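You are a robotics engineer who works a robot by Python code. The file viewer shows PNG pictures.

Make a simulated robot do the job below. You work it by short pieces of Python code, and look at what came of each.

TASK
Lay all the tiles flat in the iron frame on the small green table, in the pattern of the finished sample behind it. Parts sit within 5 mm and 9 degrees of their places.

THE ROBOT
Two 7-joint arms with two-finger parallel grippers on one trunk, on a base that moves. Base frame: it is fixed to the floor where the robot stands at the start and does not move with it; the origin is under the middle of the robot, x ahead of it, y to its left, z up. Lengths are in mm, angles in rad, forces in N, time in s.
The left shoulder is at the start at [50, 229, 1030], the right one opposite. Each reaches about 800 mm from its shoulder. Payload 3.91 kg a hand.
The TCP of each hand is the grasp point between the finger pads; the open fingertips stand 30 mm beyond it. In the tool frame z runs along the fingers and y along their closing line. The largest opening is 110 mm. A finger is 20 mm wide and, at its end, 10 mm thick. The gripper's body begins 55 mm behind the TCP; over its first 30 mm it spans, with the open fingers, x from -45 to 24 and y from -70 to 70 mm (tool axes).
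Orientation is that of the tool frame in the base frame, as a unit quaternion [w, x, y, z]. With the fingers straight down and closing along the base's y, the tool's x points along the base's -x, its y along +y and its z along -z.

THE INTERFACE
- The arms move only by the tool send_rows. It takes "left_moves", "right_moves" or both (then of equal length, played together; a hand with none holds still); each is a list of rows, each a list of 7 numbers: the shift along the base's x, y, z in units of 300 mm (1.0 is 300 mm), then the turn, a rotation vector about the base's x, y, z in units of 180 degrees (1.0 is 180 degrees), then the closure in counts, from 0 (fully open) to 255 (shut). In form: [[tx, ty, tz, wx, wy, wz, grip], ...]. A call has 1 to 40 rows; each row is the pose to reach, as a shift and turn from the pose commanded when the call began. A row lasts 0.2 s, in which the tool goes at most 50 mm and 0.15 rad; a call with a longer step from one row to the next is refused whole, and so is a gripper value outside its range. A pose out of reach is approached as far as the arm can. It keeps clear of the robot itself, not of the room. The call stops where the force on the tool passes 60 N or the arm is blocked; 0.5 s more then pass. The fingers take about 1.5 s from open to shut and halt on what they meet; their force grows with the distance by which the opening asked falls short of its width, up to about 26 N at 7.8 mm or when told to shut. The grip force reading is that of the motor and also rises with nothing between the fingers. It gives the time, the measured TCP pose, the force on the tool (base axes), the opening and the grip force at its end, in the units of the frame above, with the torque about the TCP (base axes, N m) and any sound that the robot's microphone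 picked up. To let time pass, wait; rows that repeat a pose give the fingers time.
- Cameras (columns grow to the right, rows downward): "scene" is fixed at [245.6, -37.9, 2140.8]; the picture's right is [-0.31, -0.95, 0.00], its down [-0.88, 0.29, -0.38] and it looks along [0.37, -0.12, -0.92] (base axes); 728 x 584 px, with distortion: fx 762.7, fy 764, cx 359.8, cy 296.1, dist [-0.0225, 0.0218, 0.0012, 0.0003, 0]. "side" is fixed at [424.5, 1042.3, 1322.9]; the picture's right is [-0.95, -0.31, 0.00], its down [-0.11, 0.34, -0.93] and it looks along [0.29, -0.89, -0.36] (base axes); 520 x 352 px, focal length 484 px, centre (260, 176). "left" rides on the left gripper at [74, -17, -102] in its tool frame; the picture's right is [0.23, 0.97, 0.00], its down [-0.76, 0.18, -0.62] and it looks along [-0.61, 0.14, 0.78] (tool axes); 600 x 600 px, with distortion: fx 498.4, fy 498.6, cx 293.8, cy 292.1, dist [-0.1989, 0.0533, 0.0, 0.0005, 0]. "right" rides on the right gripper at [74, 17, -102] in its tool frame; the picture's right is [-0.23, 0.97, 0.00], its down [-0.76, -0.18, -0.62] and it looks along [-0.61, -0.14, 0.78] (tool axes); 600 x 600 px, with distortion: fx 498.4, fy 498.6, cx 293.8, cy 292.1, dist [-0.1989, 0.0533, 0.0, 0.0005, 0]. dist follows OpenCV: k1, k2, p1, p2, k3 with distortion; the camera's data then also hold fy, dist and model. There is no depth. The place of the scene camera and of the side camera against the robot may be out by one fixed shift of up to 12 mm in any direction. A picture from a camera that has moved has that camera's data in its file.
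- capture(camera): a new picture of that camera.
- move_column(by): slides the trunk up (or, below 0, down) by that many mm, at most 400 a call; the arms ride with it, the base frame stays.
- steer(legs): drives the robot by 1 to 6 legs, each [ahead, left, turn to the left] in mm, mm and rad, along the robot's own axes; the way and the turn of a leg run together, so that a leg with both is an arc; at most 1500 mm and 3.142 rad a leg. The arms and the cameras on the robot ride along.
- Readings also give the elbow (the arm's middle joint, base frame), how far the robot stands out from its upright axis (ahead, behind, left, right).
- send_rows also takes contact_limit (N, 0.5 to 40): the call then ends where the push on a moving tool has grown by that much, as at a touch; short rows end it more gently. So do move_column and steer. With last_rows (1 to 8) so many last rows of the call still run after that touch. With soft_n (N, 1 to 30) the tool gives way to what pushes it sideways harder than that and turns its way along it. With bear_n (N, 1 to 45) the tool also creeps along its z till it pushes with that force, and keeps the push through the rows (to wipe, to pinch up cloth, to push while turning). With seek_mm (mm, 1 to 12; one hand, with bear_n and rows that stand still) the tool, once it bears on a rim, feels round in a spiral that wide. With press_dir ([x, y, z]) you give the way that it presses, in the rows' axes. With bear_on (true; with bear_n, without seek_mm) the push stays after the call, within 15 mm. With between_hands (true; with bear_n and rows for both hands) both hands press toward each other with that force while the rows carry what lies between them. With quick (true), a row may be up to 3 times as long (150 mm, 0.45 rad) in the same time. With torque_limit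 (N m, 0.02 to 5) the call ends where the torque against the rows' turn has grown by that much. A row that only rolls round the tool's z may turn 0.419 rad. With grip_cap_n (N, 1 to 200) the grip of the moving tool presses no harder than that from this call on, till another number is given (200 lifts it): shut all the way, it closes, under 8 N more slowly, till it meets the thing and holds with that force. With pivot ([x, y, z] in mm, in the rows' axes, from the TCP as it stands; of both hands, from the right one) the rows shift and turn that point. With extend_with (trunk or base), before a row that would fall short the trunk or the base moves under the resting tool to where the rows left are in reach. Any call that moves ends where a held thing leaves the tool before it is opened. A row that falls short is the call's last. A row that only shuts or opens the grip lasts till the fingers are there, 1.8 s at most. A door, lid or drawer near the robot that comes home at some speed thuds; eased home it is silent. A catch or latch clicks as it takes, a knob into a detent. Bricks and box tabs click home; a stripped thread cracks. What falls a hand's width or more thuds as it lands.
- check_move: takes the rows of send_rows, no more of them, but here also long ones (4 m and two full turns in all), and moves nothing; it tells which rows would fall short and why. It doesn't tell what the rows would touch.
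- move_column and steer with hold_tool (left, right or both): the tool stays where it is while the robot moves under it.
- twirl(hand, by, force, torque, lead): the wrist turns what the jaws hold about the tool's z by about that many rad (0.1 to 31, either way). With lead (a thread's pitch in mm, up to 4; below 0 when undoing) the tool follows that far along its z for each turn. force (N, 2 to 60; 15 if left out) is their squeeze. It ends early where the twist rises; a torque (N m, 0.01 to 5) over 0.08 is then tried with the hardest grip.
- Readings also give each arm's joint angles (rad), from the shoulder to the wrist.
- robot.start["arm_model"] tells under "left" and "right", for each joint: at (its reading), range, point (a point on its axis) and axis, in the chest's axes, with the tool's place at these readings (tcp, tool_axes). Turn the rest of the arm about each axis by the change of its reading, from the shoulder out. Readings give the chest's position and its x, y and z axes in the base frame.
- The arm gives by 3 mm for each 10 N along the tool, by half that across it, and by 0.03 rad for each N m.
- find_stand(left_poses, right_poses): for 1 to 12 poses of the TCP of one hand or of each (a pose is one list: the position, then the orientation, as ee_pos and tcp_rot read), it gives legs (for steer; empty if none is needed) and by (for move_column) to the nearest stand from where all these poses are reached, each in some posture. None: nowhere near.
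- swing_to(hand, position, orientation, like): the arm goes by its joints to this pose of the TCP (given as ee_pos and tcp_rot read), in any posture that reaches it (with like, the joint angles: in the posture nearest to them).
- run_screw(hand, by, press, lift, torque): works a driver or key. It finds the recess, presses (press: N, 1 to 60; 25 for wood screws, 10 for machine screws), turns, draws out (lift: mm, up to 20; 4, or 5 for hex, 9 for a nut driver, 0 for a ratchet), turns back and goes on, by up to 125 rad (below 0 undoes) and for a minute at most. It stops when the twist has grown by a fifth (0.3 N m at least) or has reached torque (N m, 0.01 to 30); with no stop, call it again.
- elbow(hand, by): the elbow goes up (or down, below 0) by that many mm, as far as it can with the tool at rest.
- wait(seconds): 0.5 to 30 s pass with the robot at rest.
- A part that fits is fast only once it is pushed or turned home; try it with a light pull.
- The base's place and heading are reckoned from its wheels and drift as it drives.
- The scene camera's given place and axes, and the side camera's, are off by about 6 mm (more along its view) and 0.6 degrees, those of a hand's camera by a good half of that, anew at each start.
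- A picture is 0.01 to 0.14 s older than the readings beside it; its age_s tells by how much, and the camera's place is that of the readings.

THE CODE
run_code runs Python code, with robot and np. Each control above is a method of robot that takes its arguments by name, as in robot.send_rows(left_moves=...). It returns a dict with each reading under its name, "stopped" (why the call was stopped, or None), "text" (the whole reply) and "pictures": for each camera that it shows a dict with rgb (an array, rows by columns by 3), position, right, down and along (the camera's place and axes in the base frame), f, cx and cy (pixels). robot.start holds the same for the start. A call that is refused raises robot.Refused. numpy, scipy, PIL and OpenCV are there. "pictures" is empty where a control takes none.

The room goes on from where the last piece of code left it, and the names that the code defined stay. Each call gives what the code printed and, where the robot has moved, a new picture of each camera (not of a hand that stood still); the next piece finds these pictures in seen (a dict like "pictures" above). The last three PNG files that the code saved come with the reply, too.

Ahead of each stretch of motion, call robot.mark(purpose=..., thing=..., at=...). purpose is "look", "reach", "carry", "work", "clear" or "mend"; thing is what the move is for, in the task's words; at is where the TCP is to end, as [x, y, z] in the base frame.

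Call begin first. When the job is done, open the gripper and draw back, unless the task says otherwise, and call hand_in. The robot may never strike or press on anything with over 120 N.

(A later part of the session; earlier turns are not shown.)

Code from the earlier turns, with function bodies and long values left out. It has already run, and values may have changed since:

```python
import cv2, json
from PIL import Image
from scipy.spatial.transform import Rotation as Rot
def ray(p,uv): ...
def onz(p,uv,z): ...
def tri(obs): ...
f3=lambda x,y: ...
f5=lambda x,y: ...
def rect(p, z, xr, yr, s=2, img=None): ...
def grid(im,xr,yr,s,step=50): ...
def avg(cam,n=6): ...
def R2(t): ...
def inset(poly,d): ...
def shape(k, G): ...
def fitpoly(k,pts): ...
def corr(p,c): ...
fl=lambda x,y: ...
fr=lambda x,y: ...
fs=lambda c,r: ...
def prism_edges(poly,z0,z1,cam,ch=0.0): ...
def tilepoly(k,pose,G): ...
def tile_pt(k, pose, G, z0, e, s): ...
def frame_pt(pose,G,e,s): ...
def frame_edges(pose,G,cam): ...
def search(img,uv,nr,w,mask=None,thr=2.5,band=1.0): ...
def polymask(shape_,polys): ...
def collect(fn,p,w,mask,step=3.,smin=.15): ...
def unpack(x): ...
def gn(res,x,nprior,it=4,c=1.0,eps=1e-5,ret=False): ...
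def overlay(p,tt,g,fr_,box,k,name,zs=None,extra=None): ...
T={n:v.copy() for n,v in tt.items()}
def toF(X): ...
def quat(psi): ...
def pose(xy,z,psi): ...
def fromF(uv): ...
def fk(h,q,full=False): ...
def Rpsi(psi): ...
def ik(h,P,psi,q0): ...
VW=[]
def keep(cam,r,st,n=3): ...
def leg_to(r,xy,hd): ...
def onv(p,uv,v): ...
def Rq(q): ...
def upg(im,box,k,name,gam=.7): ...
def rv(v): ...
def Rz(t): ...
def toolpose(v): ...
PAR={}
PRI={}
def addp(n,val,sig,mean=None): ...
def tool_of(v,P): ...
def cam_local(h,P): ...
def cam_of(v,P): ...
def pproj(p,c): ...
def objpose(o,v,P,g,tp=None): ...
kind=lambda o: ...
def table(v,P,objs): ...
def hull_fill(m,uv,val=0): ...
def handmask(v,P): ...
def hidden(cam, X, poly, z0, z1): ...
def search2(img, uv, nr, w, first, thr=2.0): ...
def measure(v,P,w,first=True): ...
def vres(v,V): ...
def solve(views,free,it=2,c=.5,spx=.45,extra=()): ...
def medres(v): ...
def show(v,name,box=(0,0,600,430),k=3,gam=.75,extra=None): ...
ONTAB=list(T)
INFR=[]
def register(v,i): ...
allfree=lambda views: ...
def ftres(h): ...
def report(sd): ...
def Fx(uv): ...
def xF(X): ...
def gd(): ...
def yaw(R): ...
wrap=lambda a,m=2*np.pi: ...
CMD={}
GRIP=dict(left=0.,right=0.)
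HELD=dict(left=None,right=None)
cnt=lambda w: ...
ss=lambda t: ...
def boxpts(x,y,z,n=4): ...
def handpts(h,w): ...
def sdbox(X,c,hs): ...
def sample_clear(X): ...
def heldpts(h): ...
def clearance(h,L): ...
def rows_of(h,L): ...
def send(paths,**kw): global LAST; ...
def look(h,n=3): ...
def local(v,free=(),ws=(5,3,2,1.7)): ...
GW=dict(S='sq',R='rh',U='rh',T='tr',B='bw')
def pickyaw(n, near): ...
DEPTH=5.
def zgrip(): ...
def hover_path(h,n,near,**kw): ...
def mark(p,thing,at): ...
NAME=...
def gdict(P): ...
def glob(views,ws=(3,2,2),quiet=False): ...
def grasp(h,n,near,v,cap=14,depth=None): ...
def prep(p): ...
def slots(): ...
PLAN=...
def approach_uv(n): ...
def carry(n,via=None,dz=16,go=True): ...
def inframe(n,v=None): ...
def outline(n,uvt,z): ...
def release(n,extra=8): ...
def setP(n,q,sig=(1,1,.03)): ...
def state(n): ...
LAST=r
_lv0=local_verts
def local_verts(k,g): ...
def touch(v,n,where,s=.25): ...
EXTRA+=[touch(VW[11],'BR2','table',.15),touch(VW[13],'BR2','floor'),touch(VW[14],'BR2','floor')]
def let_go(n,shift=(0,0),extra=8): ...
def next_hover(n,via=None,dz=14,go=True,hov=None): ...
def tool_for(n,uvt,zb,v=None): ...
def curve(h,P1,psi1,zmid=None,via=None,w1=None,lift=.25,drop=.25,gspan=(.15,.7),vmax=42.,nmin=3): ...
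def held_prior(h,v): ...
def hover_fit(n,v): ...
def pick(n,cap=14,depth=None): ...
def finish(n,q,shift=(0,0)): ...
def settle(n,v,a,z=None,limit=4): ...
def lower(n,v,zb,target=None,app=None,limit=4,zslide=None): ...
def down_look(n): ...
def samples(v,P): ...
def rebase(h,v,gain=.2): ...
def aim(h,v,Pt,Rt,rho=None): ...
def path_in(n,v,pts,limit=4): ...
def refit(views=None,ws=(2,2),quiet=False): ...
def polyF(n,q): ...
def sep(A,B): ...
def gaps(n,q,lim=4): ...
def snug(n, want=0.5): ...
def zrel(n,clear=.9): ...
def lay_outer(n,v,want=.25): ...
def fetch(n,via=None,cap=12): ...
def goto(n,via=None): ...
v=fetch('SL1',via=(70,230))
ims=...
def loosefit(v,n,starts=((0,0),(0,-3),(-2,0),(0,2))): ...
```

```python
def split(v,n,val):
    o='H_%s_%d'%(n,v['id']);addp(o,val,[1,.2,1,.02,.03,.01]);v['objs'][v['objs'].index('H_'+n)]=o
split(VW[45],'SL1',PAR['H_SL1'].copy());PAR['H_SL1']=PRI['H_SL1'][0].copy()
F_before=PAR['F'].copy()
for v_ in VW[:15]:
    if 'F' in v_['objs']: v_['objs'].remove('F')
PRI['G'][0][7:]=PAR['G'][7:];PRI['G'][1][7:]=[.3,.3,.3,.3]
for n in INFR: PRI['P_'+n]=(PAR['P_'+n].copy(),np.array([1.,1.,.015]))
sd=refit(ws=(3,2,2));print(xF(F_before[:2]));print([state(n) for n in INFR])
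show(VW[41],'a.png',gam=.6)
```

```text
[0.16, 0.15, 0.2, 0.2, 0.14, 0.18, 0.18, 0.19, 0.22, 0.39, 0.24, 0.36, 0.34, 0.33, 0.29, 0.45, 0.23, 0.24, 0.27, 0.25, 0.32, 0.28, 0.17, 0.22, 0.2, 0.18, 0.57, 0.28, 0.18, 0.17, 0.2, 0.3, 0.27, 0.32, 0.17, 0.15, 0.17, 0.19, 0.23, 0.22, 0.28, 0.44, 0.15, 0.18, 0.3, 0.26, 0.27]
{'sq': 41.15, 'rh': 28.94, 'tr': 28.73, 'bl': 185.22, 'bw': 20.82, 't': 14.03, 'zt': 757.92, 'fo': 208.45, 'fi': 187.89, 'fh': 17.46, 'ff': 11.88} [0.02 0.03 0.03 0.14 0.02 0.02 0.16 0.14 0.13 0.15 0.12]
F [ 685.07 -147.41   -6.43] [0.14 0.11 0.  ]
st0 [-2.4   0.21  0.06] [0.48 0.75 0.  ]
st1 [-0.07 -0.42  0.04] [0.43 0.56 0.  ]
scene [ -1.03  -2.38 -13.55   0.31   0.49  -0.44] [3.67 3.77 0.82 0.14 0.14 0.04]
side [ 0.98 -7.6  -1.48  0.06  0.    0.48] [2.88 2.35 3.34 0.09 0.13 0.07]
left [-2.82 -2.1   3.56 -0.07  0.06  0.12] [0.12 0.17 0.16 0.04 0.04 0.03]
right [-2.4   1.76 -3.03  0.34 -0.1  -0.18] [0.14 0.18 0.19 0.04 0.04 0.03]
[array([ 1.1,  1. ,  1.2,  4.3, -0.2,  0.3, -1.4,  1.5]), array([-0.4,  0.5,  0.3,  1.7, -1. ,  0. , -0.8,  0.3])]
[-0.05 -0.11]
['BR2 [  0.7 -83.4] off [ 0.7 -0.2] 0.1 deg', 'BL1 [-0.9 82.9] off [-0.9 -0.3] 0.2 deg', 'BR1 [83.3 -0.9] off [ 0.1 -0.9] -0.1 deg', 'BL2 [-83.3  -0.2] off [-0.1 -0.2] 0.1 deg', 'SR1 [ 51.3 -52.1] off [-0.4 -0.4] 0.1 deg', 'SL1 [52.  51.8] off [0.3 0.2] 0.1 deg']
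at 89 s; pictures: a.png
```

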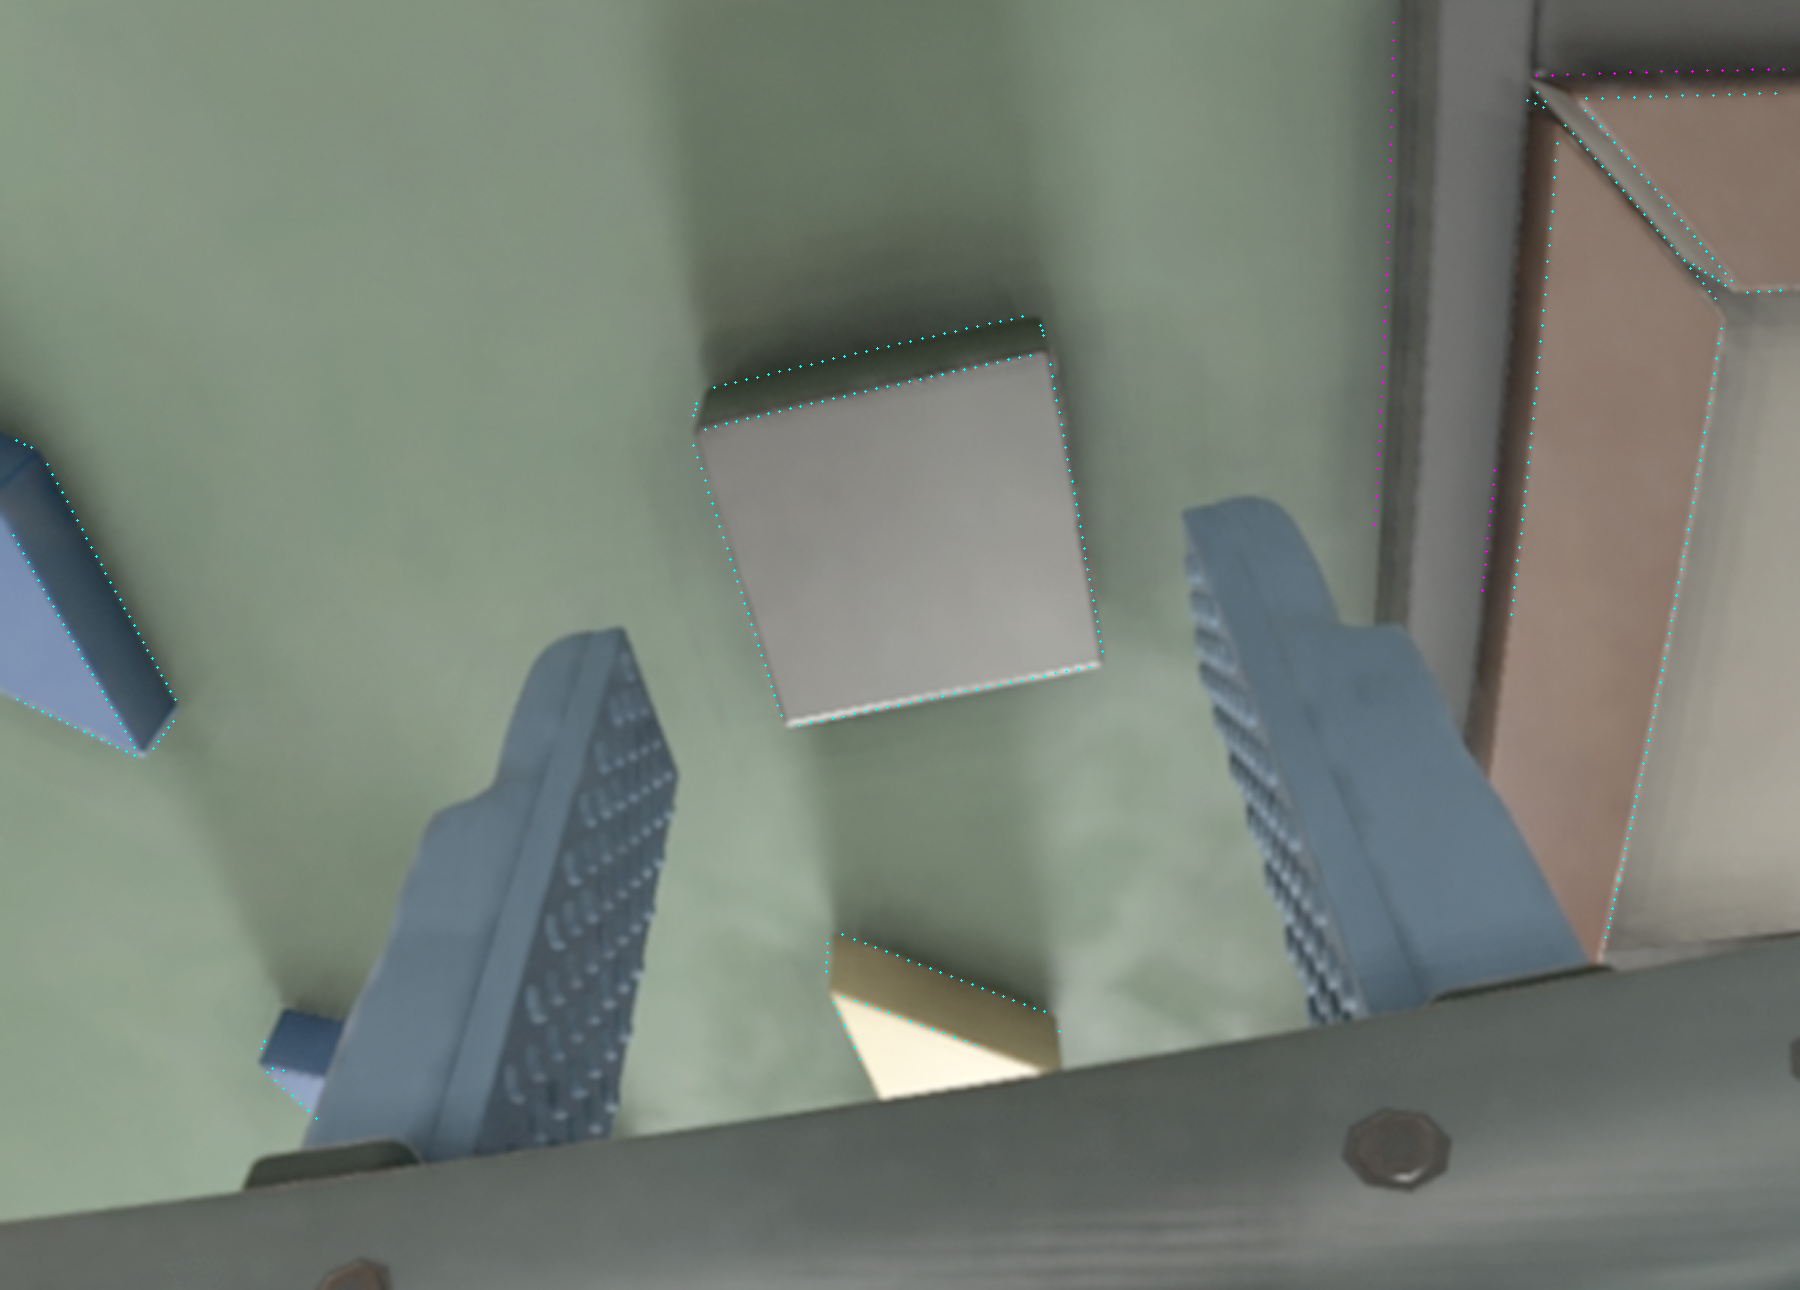

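```python
def local_verts(k,g):
    V=_lv0(k,g)
    if k=='F': V=V.copy();V[:4,2]=g['fh']-14.2
    return V
def grasp(h,n,near,v,cap=200,depth=None):
    g=gd();w=g[GW[n[0]]];psi=pickyaw(n,near);Pt=np.r_[PAR['T_'+n][:2],zgrip()+(0 if depth is None else DEPTH-depth)];P1,d=aim(h,v,Pt,Rz(psi));P0=CMD[h][0];g0=GRIP[h];g1=cnt(w+8);L=[]
    for t in(.25,.5,.75,1.):
        s=ss(t*1.4);L.append((np.r_[P0[:2]+(P1-P0)[:2]*s,P0[2]+(P1-P0)[2]*ss(t)],d*s,g0+(g1-g0)*t))
    L+=[(P1,d,g1),(P1,d,cnt(w-5.5))]
    mark('reach',NAME[n[0]],Pt);r=send({h:L},grip_cap_n=cap)
    ONTAB.remove(n);HELD[h]=n;dl=wrap(PAR['T_'+n][2]-psi);dl=np.round(dl/(np.pi/4))*np.pi/4
    addp('H_'+n,[0,0,g['zt']-Pt[2],0,0,dl],[1.5,.5,.7,.01,.006,.01]);return r
def heldres(v,n):
    o=[o for o in v['objs'] if o.startswith('H_'+n)][0];m=v['m'];r_=vres(v,np.concatenate(table(v,PAR,v['objs'])))[m['oi']==v['objs'].index(o)];return float(np.mean(np.abs(r_)<.8)),len(r_)
def down_look(n):
    h=PLAN[n][0];v=look(h);H0=PAR['H_'+n].copy();local(v,['H_'+n],ws=(6,4,3,2));hr=heldres(v,n);moved=np.abs(PAR['H_'+n]-H0)[:3].max()
    if moved>.7 or hr[0]<.6:
        print('tile moved in the fingers?',moved,hr);val=loosefit(v,n)
        q=inframe(n,v);split(v,n,val.copy());PAR['H_'+n]=H0;v['slip']=val-H0
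    else: q=inframe(n,v)
    print('down',q*[1,1,57.3,1],hr,'torque',LAST[h+'_wrist_torque']);return v,q
def fetch(n,via=None,cap=200):
    v1,ok=pick(n,cap=cap)
    if not ok or medres(v1)>.6: print('CHECK pick');show(v1,'c.png');return None
    v=carry(n,via=via)
    if v: hover_fit(n,v);print('heldres',heldres(v,n));show(v,'a.png',k=2,gam=.6)
    return v
def lay_outer(n,v,want=.4):
    h=PLAN[n][0];s=snug(n,want)
    out=np.sign(s[:2]) if n[0]=='S' else np.round(s[:2]/np.abs(s[:2]).max())
    a=s-np.r_[out*1.2,0];q=inframe(n,v)
    if medres(v)>.55 or np.abs(q[:2]-a[:2]).max()>2.2 or heldres(v,n)[0]<.6: print('CHECK',q,a);return None
    zb=zrel(n);r=lower(n,v,zb,target=s,app=a);v2,q=down_look(n);print('gaps',gaps(n,q),'zb',zb)
    global V2,Q2;V2,Q2=v2,q
    if r['stopped'] or q[3]-zb>1.6 or medres(v2)>.55 or 'slip' in v2: print('CHECK');show(v2,'c.png',gam=.6);return None
    rebase(h,v2);d=s[:2]-q[:2];d=np.where(np.abs(d)>.75,d,0);q[:2]+=d*.8
    va=finish(n,q,shift=d);print('gaps',gaps(n,inframe(n)));show(va,'b.png',gam=.6);return va
goto('SL2')
v=fetch('SR2')
if v: va=lay_outer('SR2',v)
```

```text
clear (97, 77) 14
left rows 14 t 92.1 pos [670.6, 145.8, 827.2] err [-0.45  0.58  0.25] [ 0. -0.  4.] w 57.7 gf 0.1 F [-0.6, -0.1, 0.0] stop None
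view 47 res 0.24 tool-cmd [ 0.7   0.17 -0.71] [-0.5  0.5  4. ] noise [ 0.56 -0.16 -0.64 -0.31  1.18 -0.44] sd [0.12 0.08 0.18]
view 48 res 0.49 tool-cmd [-0.39  0.83  0.61] [ 0.8  4.6 -3.8] noise [-0.47 -0.11 -0.29  0.78  0.77 -0.4 ] sd [0.07 0.09 0.09]
view 48 res 0.44 tool-cmd [-0.36  0.85  0.61] [ 0.8  4.4 -3.5] noise [-0.44 -0.08 -0.29  0.78  0.56 -0.12] sd [0.08 0.11 0.1 ]
right rows 6 t 94.0 pos [622.0, -303.0, 795.9] err [-0.19  1.59 -0.85] [-4. -4. -3.] w 40.3 gf 15.4 F [-0.4, 0.6, -0.1] stop None
view 49 res 0.28 tool-cmd [-0.64  1.23 -0.06] [-3.4 -3.6 -2. ] noise [-0.26  0.22  0.51  0.69  0.3  -0.07] sd [0.09 0.1  0.11]
held SR2 [  0.18  -0.03 -38.79   0.07   0.06 -90.  ] prior [  0.39   0.   -38.78] res 0.31
clear (183, 185) 8
right rows 8 t 96.0 pos [628.2, -190.5, 827.5] err [-0.84  1.41 -0.12] [-2.  0.  0.] w 40.3 gf 15.2 F [-0.1, 0.2, -0.8] stop None
view 50 res 0.36 tool-cmd [-0.38  1.44  0.04] [-1.5  0.6  3.1] noise [-0.31  0.18  0.45  1.19  0.08  1.41] sd [0.08 0.1  0.19]
held [ -0.09  -0.02 -38.99   0.03   0.25 -89.94] at [-51.35 -49.17 -89.78  18.88] want [-50.52 -50.52   0.  ]
heldres (0.5462184873949579, 119)
CHECK [-51.35 -49.17  -1.57  18.88] [-50.6  -50.88   0.  ]
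at 96 s; pictures: scene, right, left, side, a.png
```

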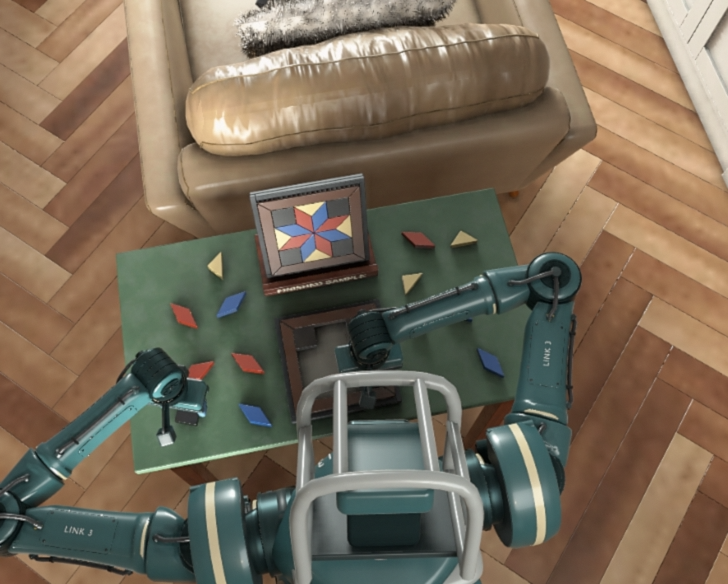

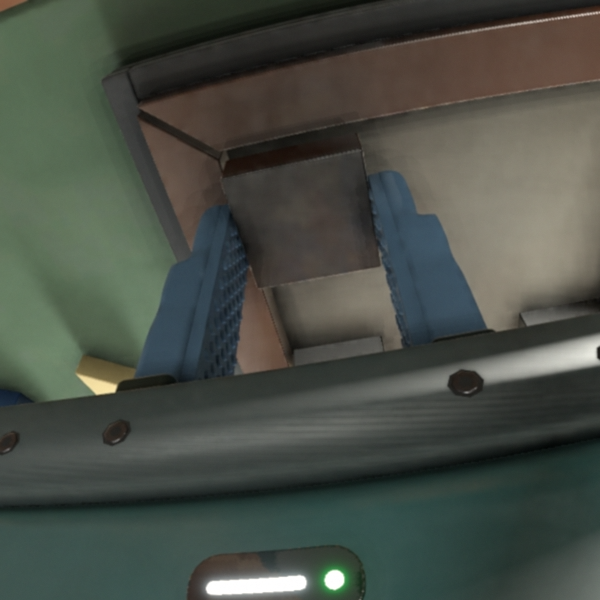

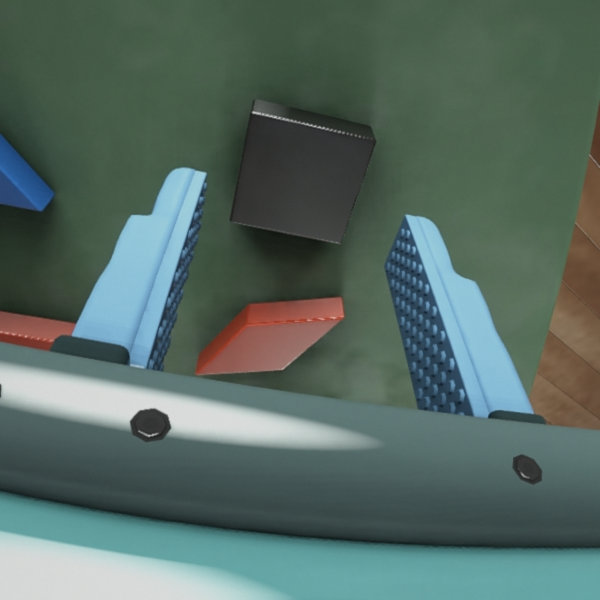

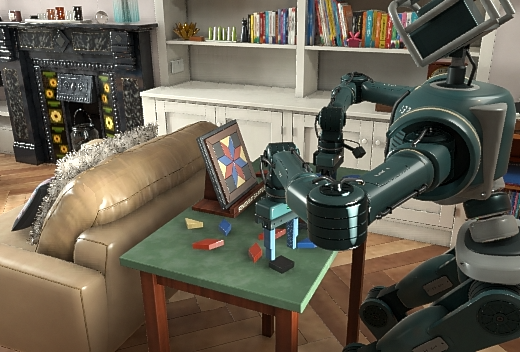

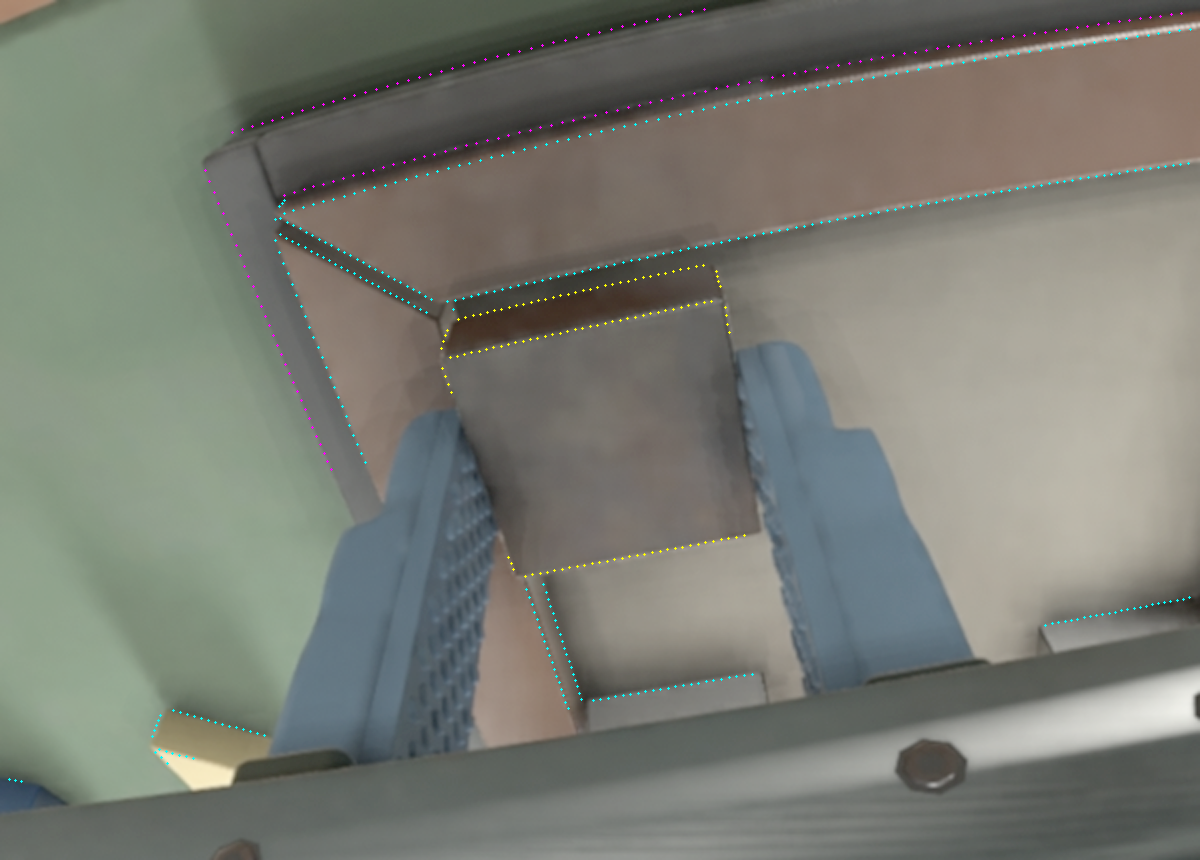

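```python
_hr=heldres
def heldres(v,n):
    o=[o for o in v['objs'] if o.startswith('H_'+n)][0];m=v['m'];r_=vres(v,np.concatenate(table(v,PAR,v['objs'])))[m['oi']==v['objs'].index(o)];return round(float(np.mean(np.abs(r_)<1.2)),2),len(r_)
CMD['right'][0]=CMD['right'][0]+[-.1,.45,0]
print(heldres(v,'SR2'));va=lay_outer('SR2',v)
```

```text
(0.83, 119)
right rows 8 t 97.8 pos [630.4, -194.7, 814.7] err [ 2.43 -1.11 -0.01] [ 2. -0.  6.] w 40.3 gf 14.8 F [0.9, 2.4, 1.0] stop None
view 51 res 0.34 tool-cmd [ 1.1  -0.52  0.31] [2.  0.3 6.6] noise [-0.51  0.31  0.44  0.3   0.23  0.3 ] sd [0.09 0.1  0.25]
down [-50.83 -52.44 -89.78   6.46] (0.95, 85) torque [-0.01, -0.03, -0.02]
gaps {'BR2': 0.04, 'BL2': 1.33} zb 5.949458023879538
right rows 3 t 98.7 pos [628.0, -195.7, 815.2] err [ 0.78 -2.12  0.42] [ 2. -0.  5.] w 49.3 gf 0.1 F [-0.1, -0.9, 0.5] stop None
view 52 res 0.29 tool-cmd [ 0.52 -1.56  0.44] [2.6 0.2 4.6] noise [-0.3   0.56 -0.03  0.68  0.64  0.95] sd [0.09 0.09 0.21]
SR2 [-52.8 -53. ] off [-1.1 -1.3] 0.2 deg
gaps {'BR2': -0.49, 'BL2': -0.63}
at 99 s; pictures: scene, right, side, b.png
```

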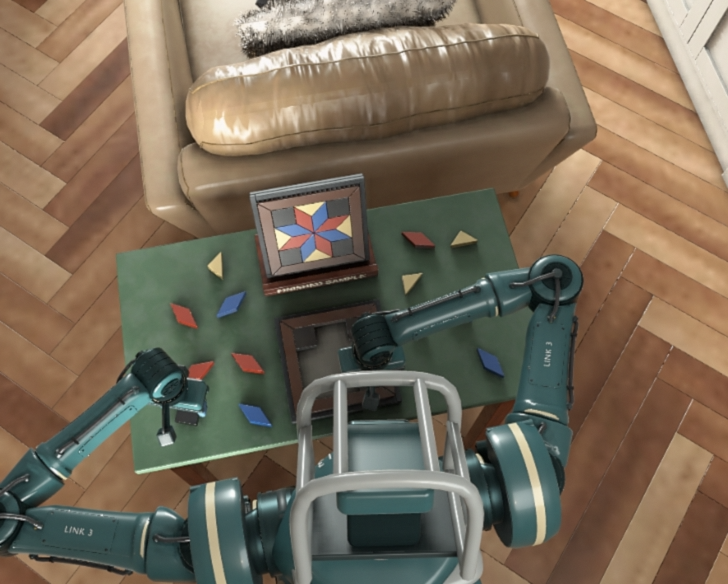

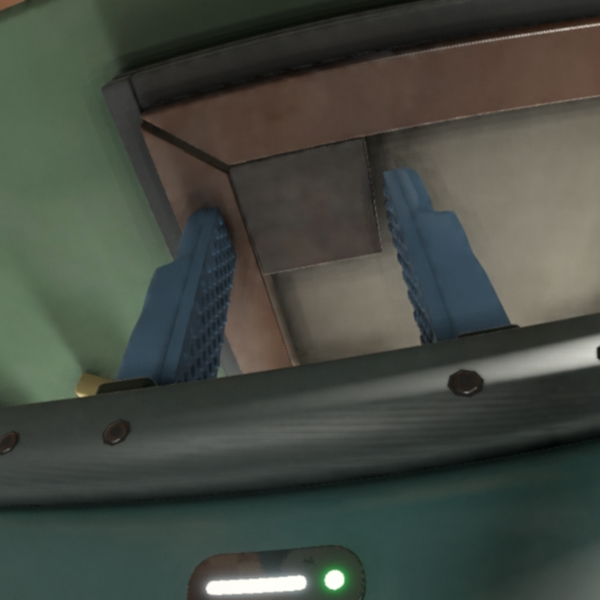

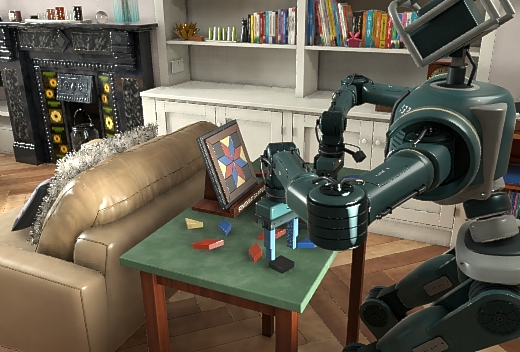

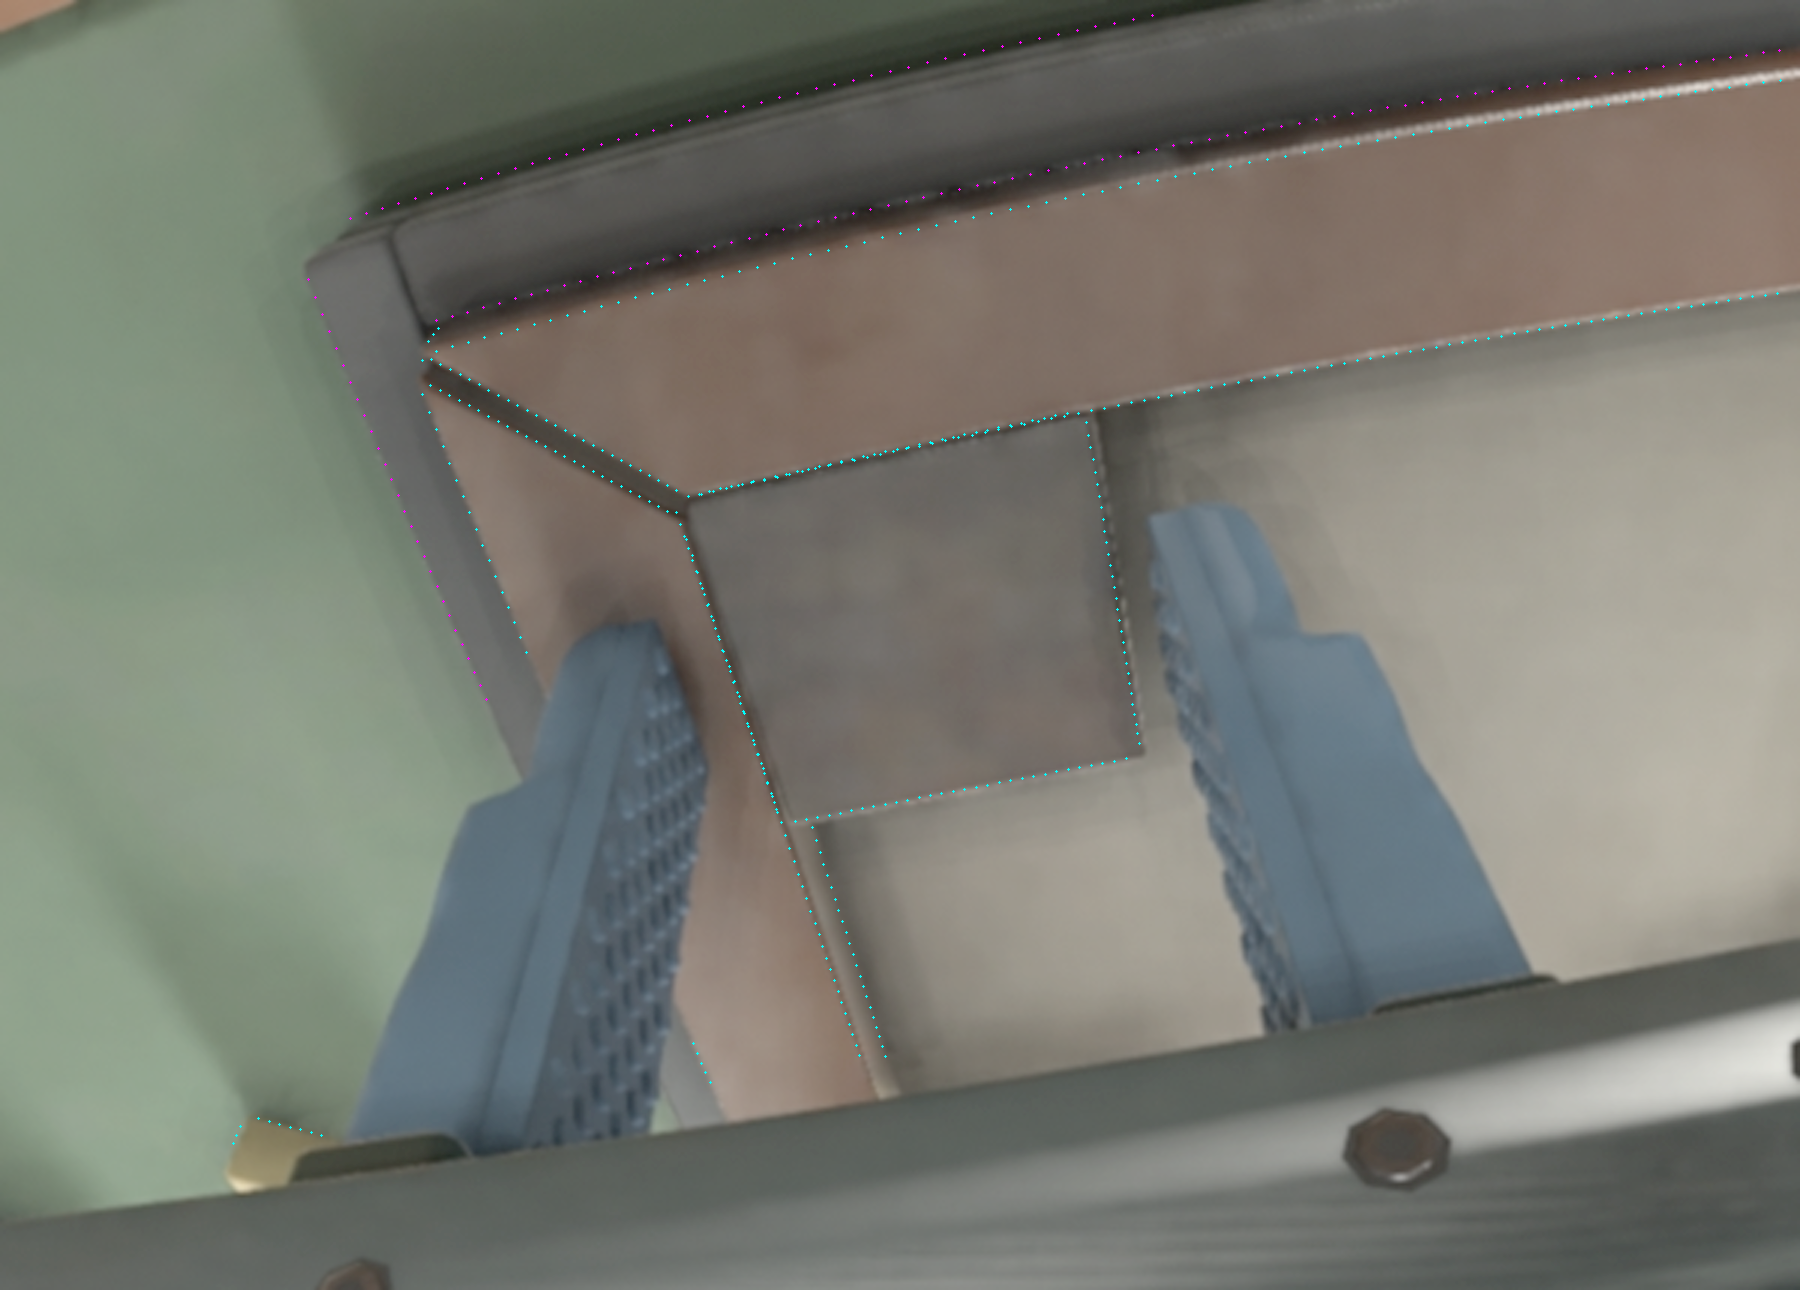

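```python
_samples1=samples;JW=.2
def samples(v,P):
    m=_samples1(v,P);objs=v['objs'];idx=[k for k,o in enumerate(objs) if o[0]=='P']
    if len(idx)<2 or len(m['a'])==0: return m
    g=gdict(P);cp,cR=cam_of(v,P);V=np.concatenate(table(v,P,objs));Xw=(V[m['a']]*(1-m['s'])+V[m['b']]*m['s'])@cR+cp
    isP=np.isin(m['oi'],idx)
    for k in idx:
        poly=tilepoly(kind(objs[k]),P[objs[k]],g);e=np.roll(poly,-1,0)-poly;N=np.c_[e[:,1],-e[:,0]]/np.linalg.norm(e,axis=1)[:,None]
        d=(Xw[:,:2]@N.T-(poly*N).sum(1)).max(1);near=isP&(m['oi']!=k)&(d<2.0);m['wt']=np.where(near,np.minimum(m['wt'],JW),m['wt'])
    return m
def nopen(names):
    ex=[]
    for i,a in enumerate(INFR):
        for b in INFR[i+1:]:
            if (a in names or b in names) and sep(polyF(a,inframe(a)),polyF(b,inframe(b)))<1.5:
                def fn(P,a=a,b=b): g=gdict(P);return np.array([min(0,sep(tilepoly(a[0],P['P_'+a],g),tilepoly(b[0],P['P_'+b],g))-.03)/.07])
                ex.append((fn,['P_'+a,'P_'+b]))
    return ex
def local(v,free=(),ws=(5,3,2,1.7),quiet=False):
    ex=nopen([o[2:] for o in free if o[0]=='P'])
    for w in ws:
        measure(v,PAR,w,w<2.5);sd=solve([v],['v%d'%v['id']]+list(free),it=2 if ex else 1,c=max(.45,w/4),extra=ex)
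    t,R=tool_of(v,PAR)
    if not quiet: print('view',v['id'],'res',round(medres(v),2),'tool-cmd',t-v['cmd'][0],(Rot.from_matrix(R@v['cmd'][1].T).as_rotvec()*1e3).round(1),'noise',PAR['v%d'%v['id']][:3])
    return sd
def refit(views=None,ws=(2,2),quiet=True):
    views=VW if views is None else views
    for n in T: PRI['T_'+n][1][:]=[30,30,.3]
    for w in ws:
        for v in views: measure(v,PAR,w if 'P' in v else 1.3)
        sd=solve(views,allfree(views),it=1,c=.5,extra=EXTRA+nopen(INFR))
    if not quiet: print([round(medres(v),2) for v in views]);report(sd)
    print('\n'.join(state(n) for n in INFR))
setP('SR2',np.array([-51.9,-52.3,-np.pi/2]),(.5,.5,.01));local(va,['P_SR2'],ws=(3,2,2));print(state('SR2'),gaps('SR2',inframe('SR2')))
goto('TR2')
v=fetch('SL2')
if v: va=lay_outer('SL2',v)
```

```text
view 52 res 0.43 tool-cmd [ 0.45 -1.54  0.55] [2.9 0.2 4.5] noise [-0.36  0.58  0.09]
SR2 [-52.1 -52.5] off [-0.5 -0.9] 0.2 deg {'BR2': -0.05, 'BL2': 0.02}
clear (27, 187) 12
right rows 12 t 101.5 pos [801.0, -332.2, 827.7] err [ 0.09 -1.21  0.75] [-4.  2. -2.] w 45.9 gf 0.1 F [-0.2, 0.4, 0.4] stop None
view 53 res 0.26 tool-cmd [ 0.53 -0.72  1.3 ] [-1.8  1.9 -1.6] noise [0.12 1.38 0.44]
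view 54 res 0.24 tool-cmd [ 1.05 -0.03 -1.03] [-0.7  0.5  3.6] noise [ 0.64 -0.13 -0.7 ]
view 54 res 0.19 tool-cmd [ 0.8  -0.18 -0.94] [-0.3 -0.4  4.3] noise [ 0.39 -0.28 -0.61]
left rows 6 t 103.3 pos [671.0, 144.9, 798.4] err [ 0.38 -0.2   1.15] [ 4. -1. -3.] w 40.2 gf 15.5 F [0.5, -0.1, -0.5] stop None
view 55 res 0.39 tool-cmd [ 0.43  0.09 -0.33] [ 4.5  0.  -3.5] noise [-0.25  0.75 -1.11]
held SL2 [  0.27  -0.06 -39.2   -0.05  -0.08  -0.01] prior [ -0.02   0.   -39.  ] res 0.28
clear (189, 107) 13
left rows 13 t 105.3 pos [656.8, 38.9, 843.1] err [0. 0. 0.] [   4.    2. -193.] w 35.2 gf 0.0 F [0.4, -0.8, 0.5] stop stopped in row 8 (left hand): the held thing left the tool; the commanded pose is now the measured one
clock: 105.3
left_ee_pos: [656.8, 38.9, 843.1]
left_tcp_rot: [-0.001, 0.152, 0.988, 0.002]
left_ft_force: [0.4, -0.8, 0.5]
left_wrist_torque: [0.02, 0.0, -0.04]
left_gripper_width: 35.2
left_finger_force: 0.0
left_joint angles: [1.489, 0.946, -1.501, 2.335, 1.539, -1.611, 1.187]
left_elbow: [614.9, 332.8, 1022.0]
right_ee_pos: [801.0, -332.0, 827.0]
right_tcp_rot: [-0.001, 0.447, 0.894, -0.002]
right_ft_force: [1.1, -1.6, -0.8]
right_wrist_torque: [0.03, 0.03, 0.02]
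right_gripper_width: 45.9
right_finger_force: 0.0
right_joint angles: [1.588, 0.653, -1.662, 1.578, 1.587, -1.496, 1.745]
right_elbow: [581.9, -535.4, 1039.8]
left joints allow a turn about the tool's z of: [4.189, -1.745]
trunk travel left (down, up): [-255.0, 248.0]
robot x, y, heading: [314.5, -108.7, -0.101]
stands out: [562.0, 295.0, 528.0, 467.0]
chest position: [318.4, -105.0, 1037.3]
chest axes: [[0.9944, -0.1055, -0.0004], [0.1055, 0.9944, 0.0009], [0.0003, -0.0009, 1.0]]
stopped in row 8 (left hand): the held thing left the tool; the commanded pose is now the measured one
view 56 res 0.49 tool-cmd [-0.09  0.71 -0.05] [   3.3    1.  -192.4] noise [-0.04  0.75 -0.28]
held [  0.35   0.   -39.16  -0.    -0.13   0.  ] at [-48.82 182.74 -11.02  34.09] want [-50.52  50.52   0.  ]
heldres (0.5, 22)
CHECK [-48.82 182.74  -0.19  34.09] [-50.72  50.07   0.  ]
at 105 s; pictures: scene, right, left, side, a.png
```

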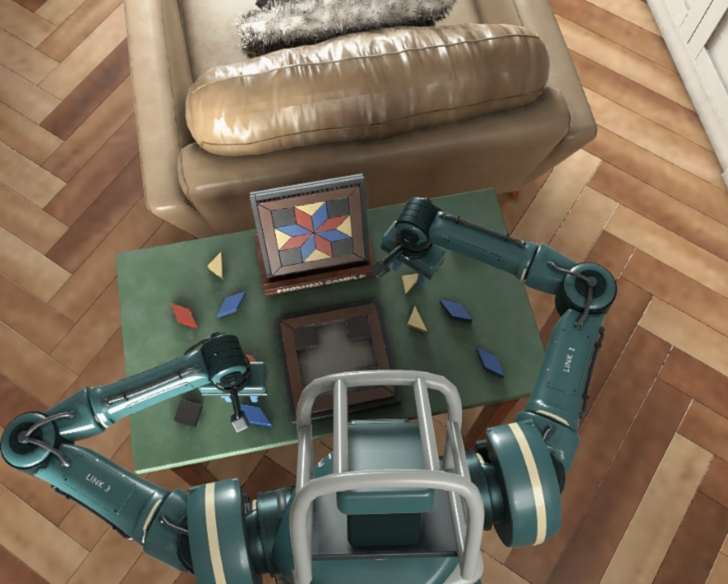

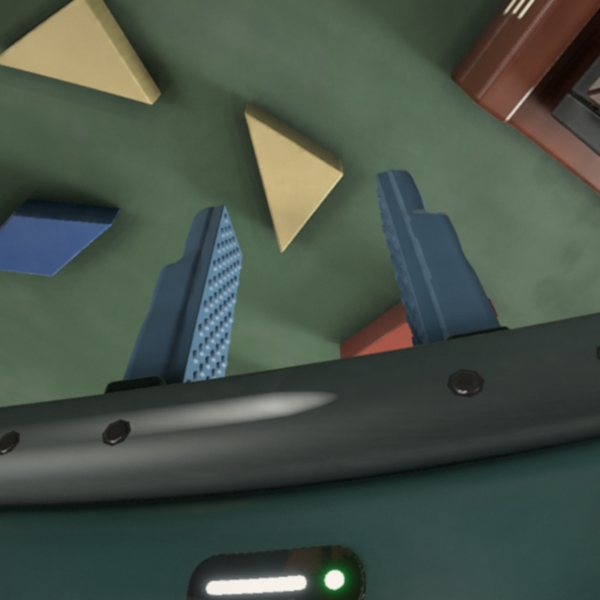

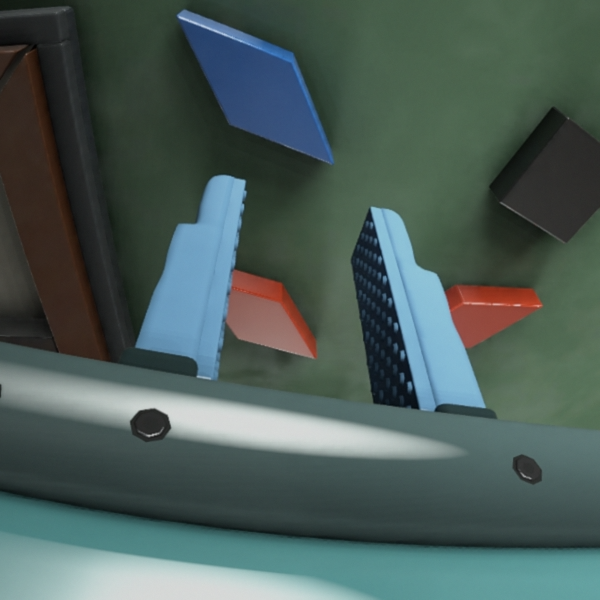

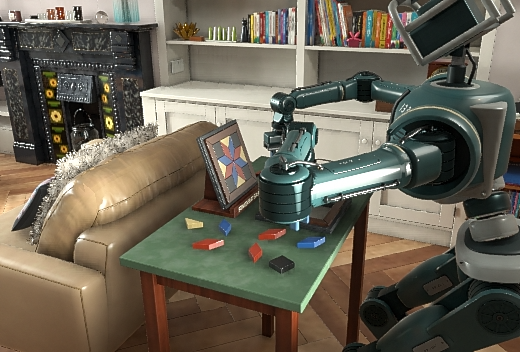

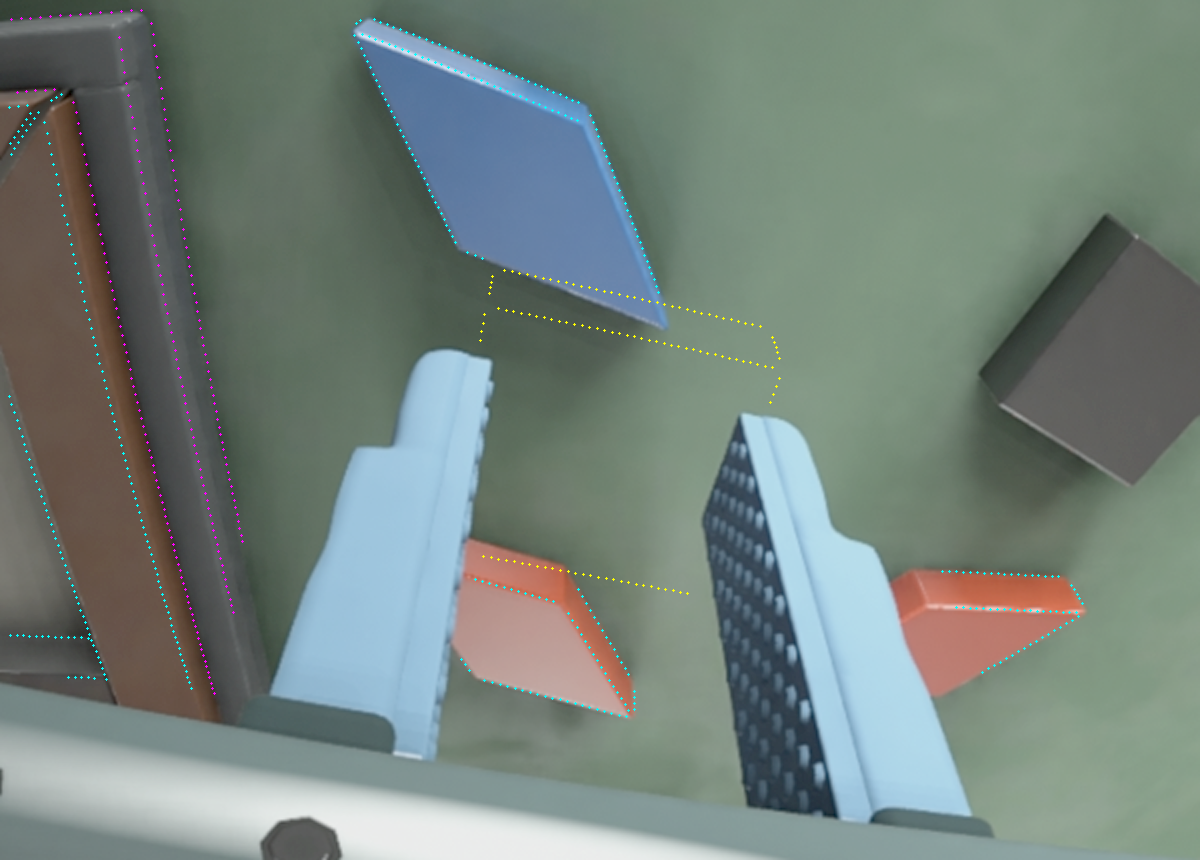

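```python
vm=v;vm['objs'].remove('H_SL2');HELD['left']=None
ims=[(255*(cv2.resize(VW[i]['p']['rgb'][110:330,180:440],None,fx=3.5,fy=3.5,interpolation=cv2.INTER_CUBIC)/255.)**.55).astype(np.uint8) for i in (43,55)]
ims2=[(255*(cv2.resize(VW[i]['p']['rgb'][110:330,180:440],None,fx=3.5,fy=3.5,interpolation=cv2.INTER_CUBIC)/255.)**.55).astype(np.uint8) for i in (37,49)]
Image.fromarray(np.concatenate([np.concatenate(ims,1),np.concatenate(ims2,1)],0)).save('a.png')
for i,n in((43,'SL1'),(55,'SL2'),(37,'SR1'),(49,'SR2')):
    h0=PAR['H_'+n].copy();print(i,VW[i]['pos'][2],VW[i]['P'][2].round(1),tool_of(VW[i],PAR)[0][2].round(1));loosefit(VW[i],n,starts=((0,0),));PAR['H_'+n]=h0
cp,cR=cam_of(vm,PAR);pp=dict(vm['p']);pp['position']=cp;pp['right'],pp['down'],pp['along']=cR
c_=onz(pp,[(567.5,117.5),(499.5,202.5),(566,242.5)],gd()['zt']+13.7)[:,:2];cen=(c_[0]+c_[2])/2;e=c_[2]-c_[1]
old=PAR['T_SL2'].copy();print(xF(cen),xF(old[:2]),np.degrees(wrap(np.arctan2(e[1],e[0])-old[2],np.pi/2)),np.linalg.norm(e))
```

```text
43 797.0 797.3 797.0
   [  -0.46   -0.32  -38.93   -0.59    0.32 -180.41] 110.8 126
55 798.4 798.0 797.1
   [  0.2   -0.27 -39.09  -0.55   0.14  -0.22] 111.1 126
37 797.0 797.1 796.9
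   [   0.95    0.04  -40.33    0.14   -2.7  -180.12] 96.2 119
49 795.9 796.2 796.7
   [  0.96   0.24 -39.84   1.47  -1.13 -88.82] 83.4 119
[-47.41 289.35] [-46.87 289.02] -4.659060919662362 39.85385865078106
at 105 s; pictures: a.png
```

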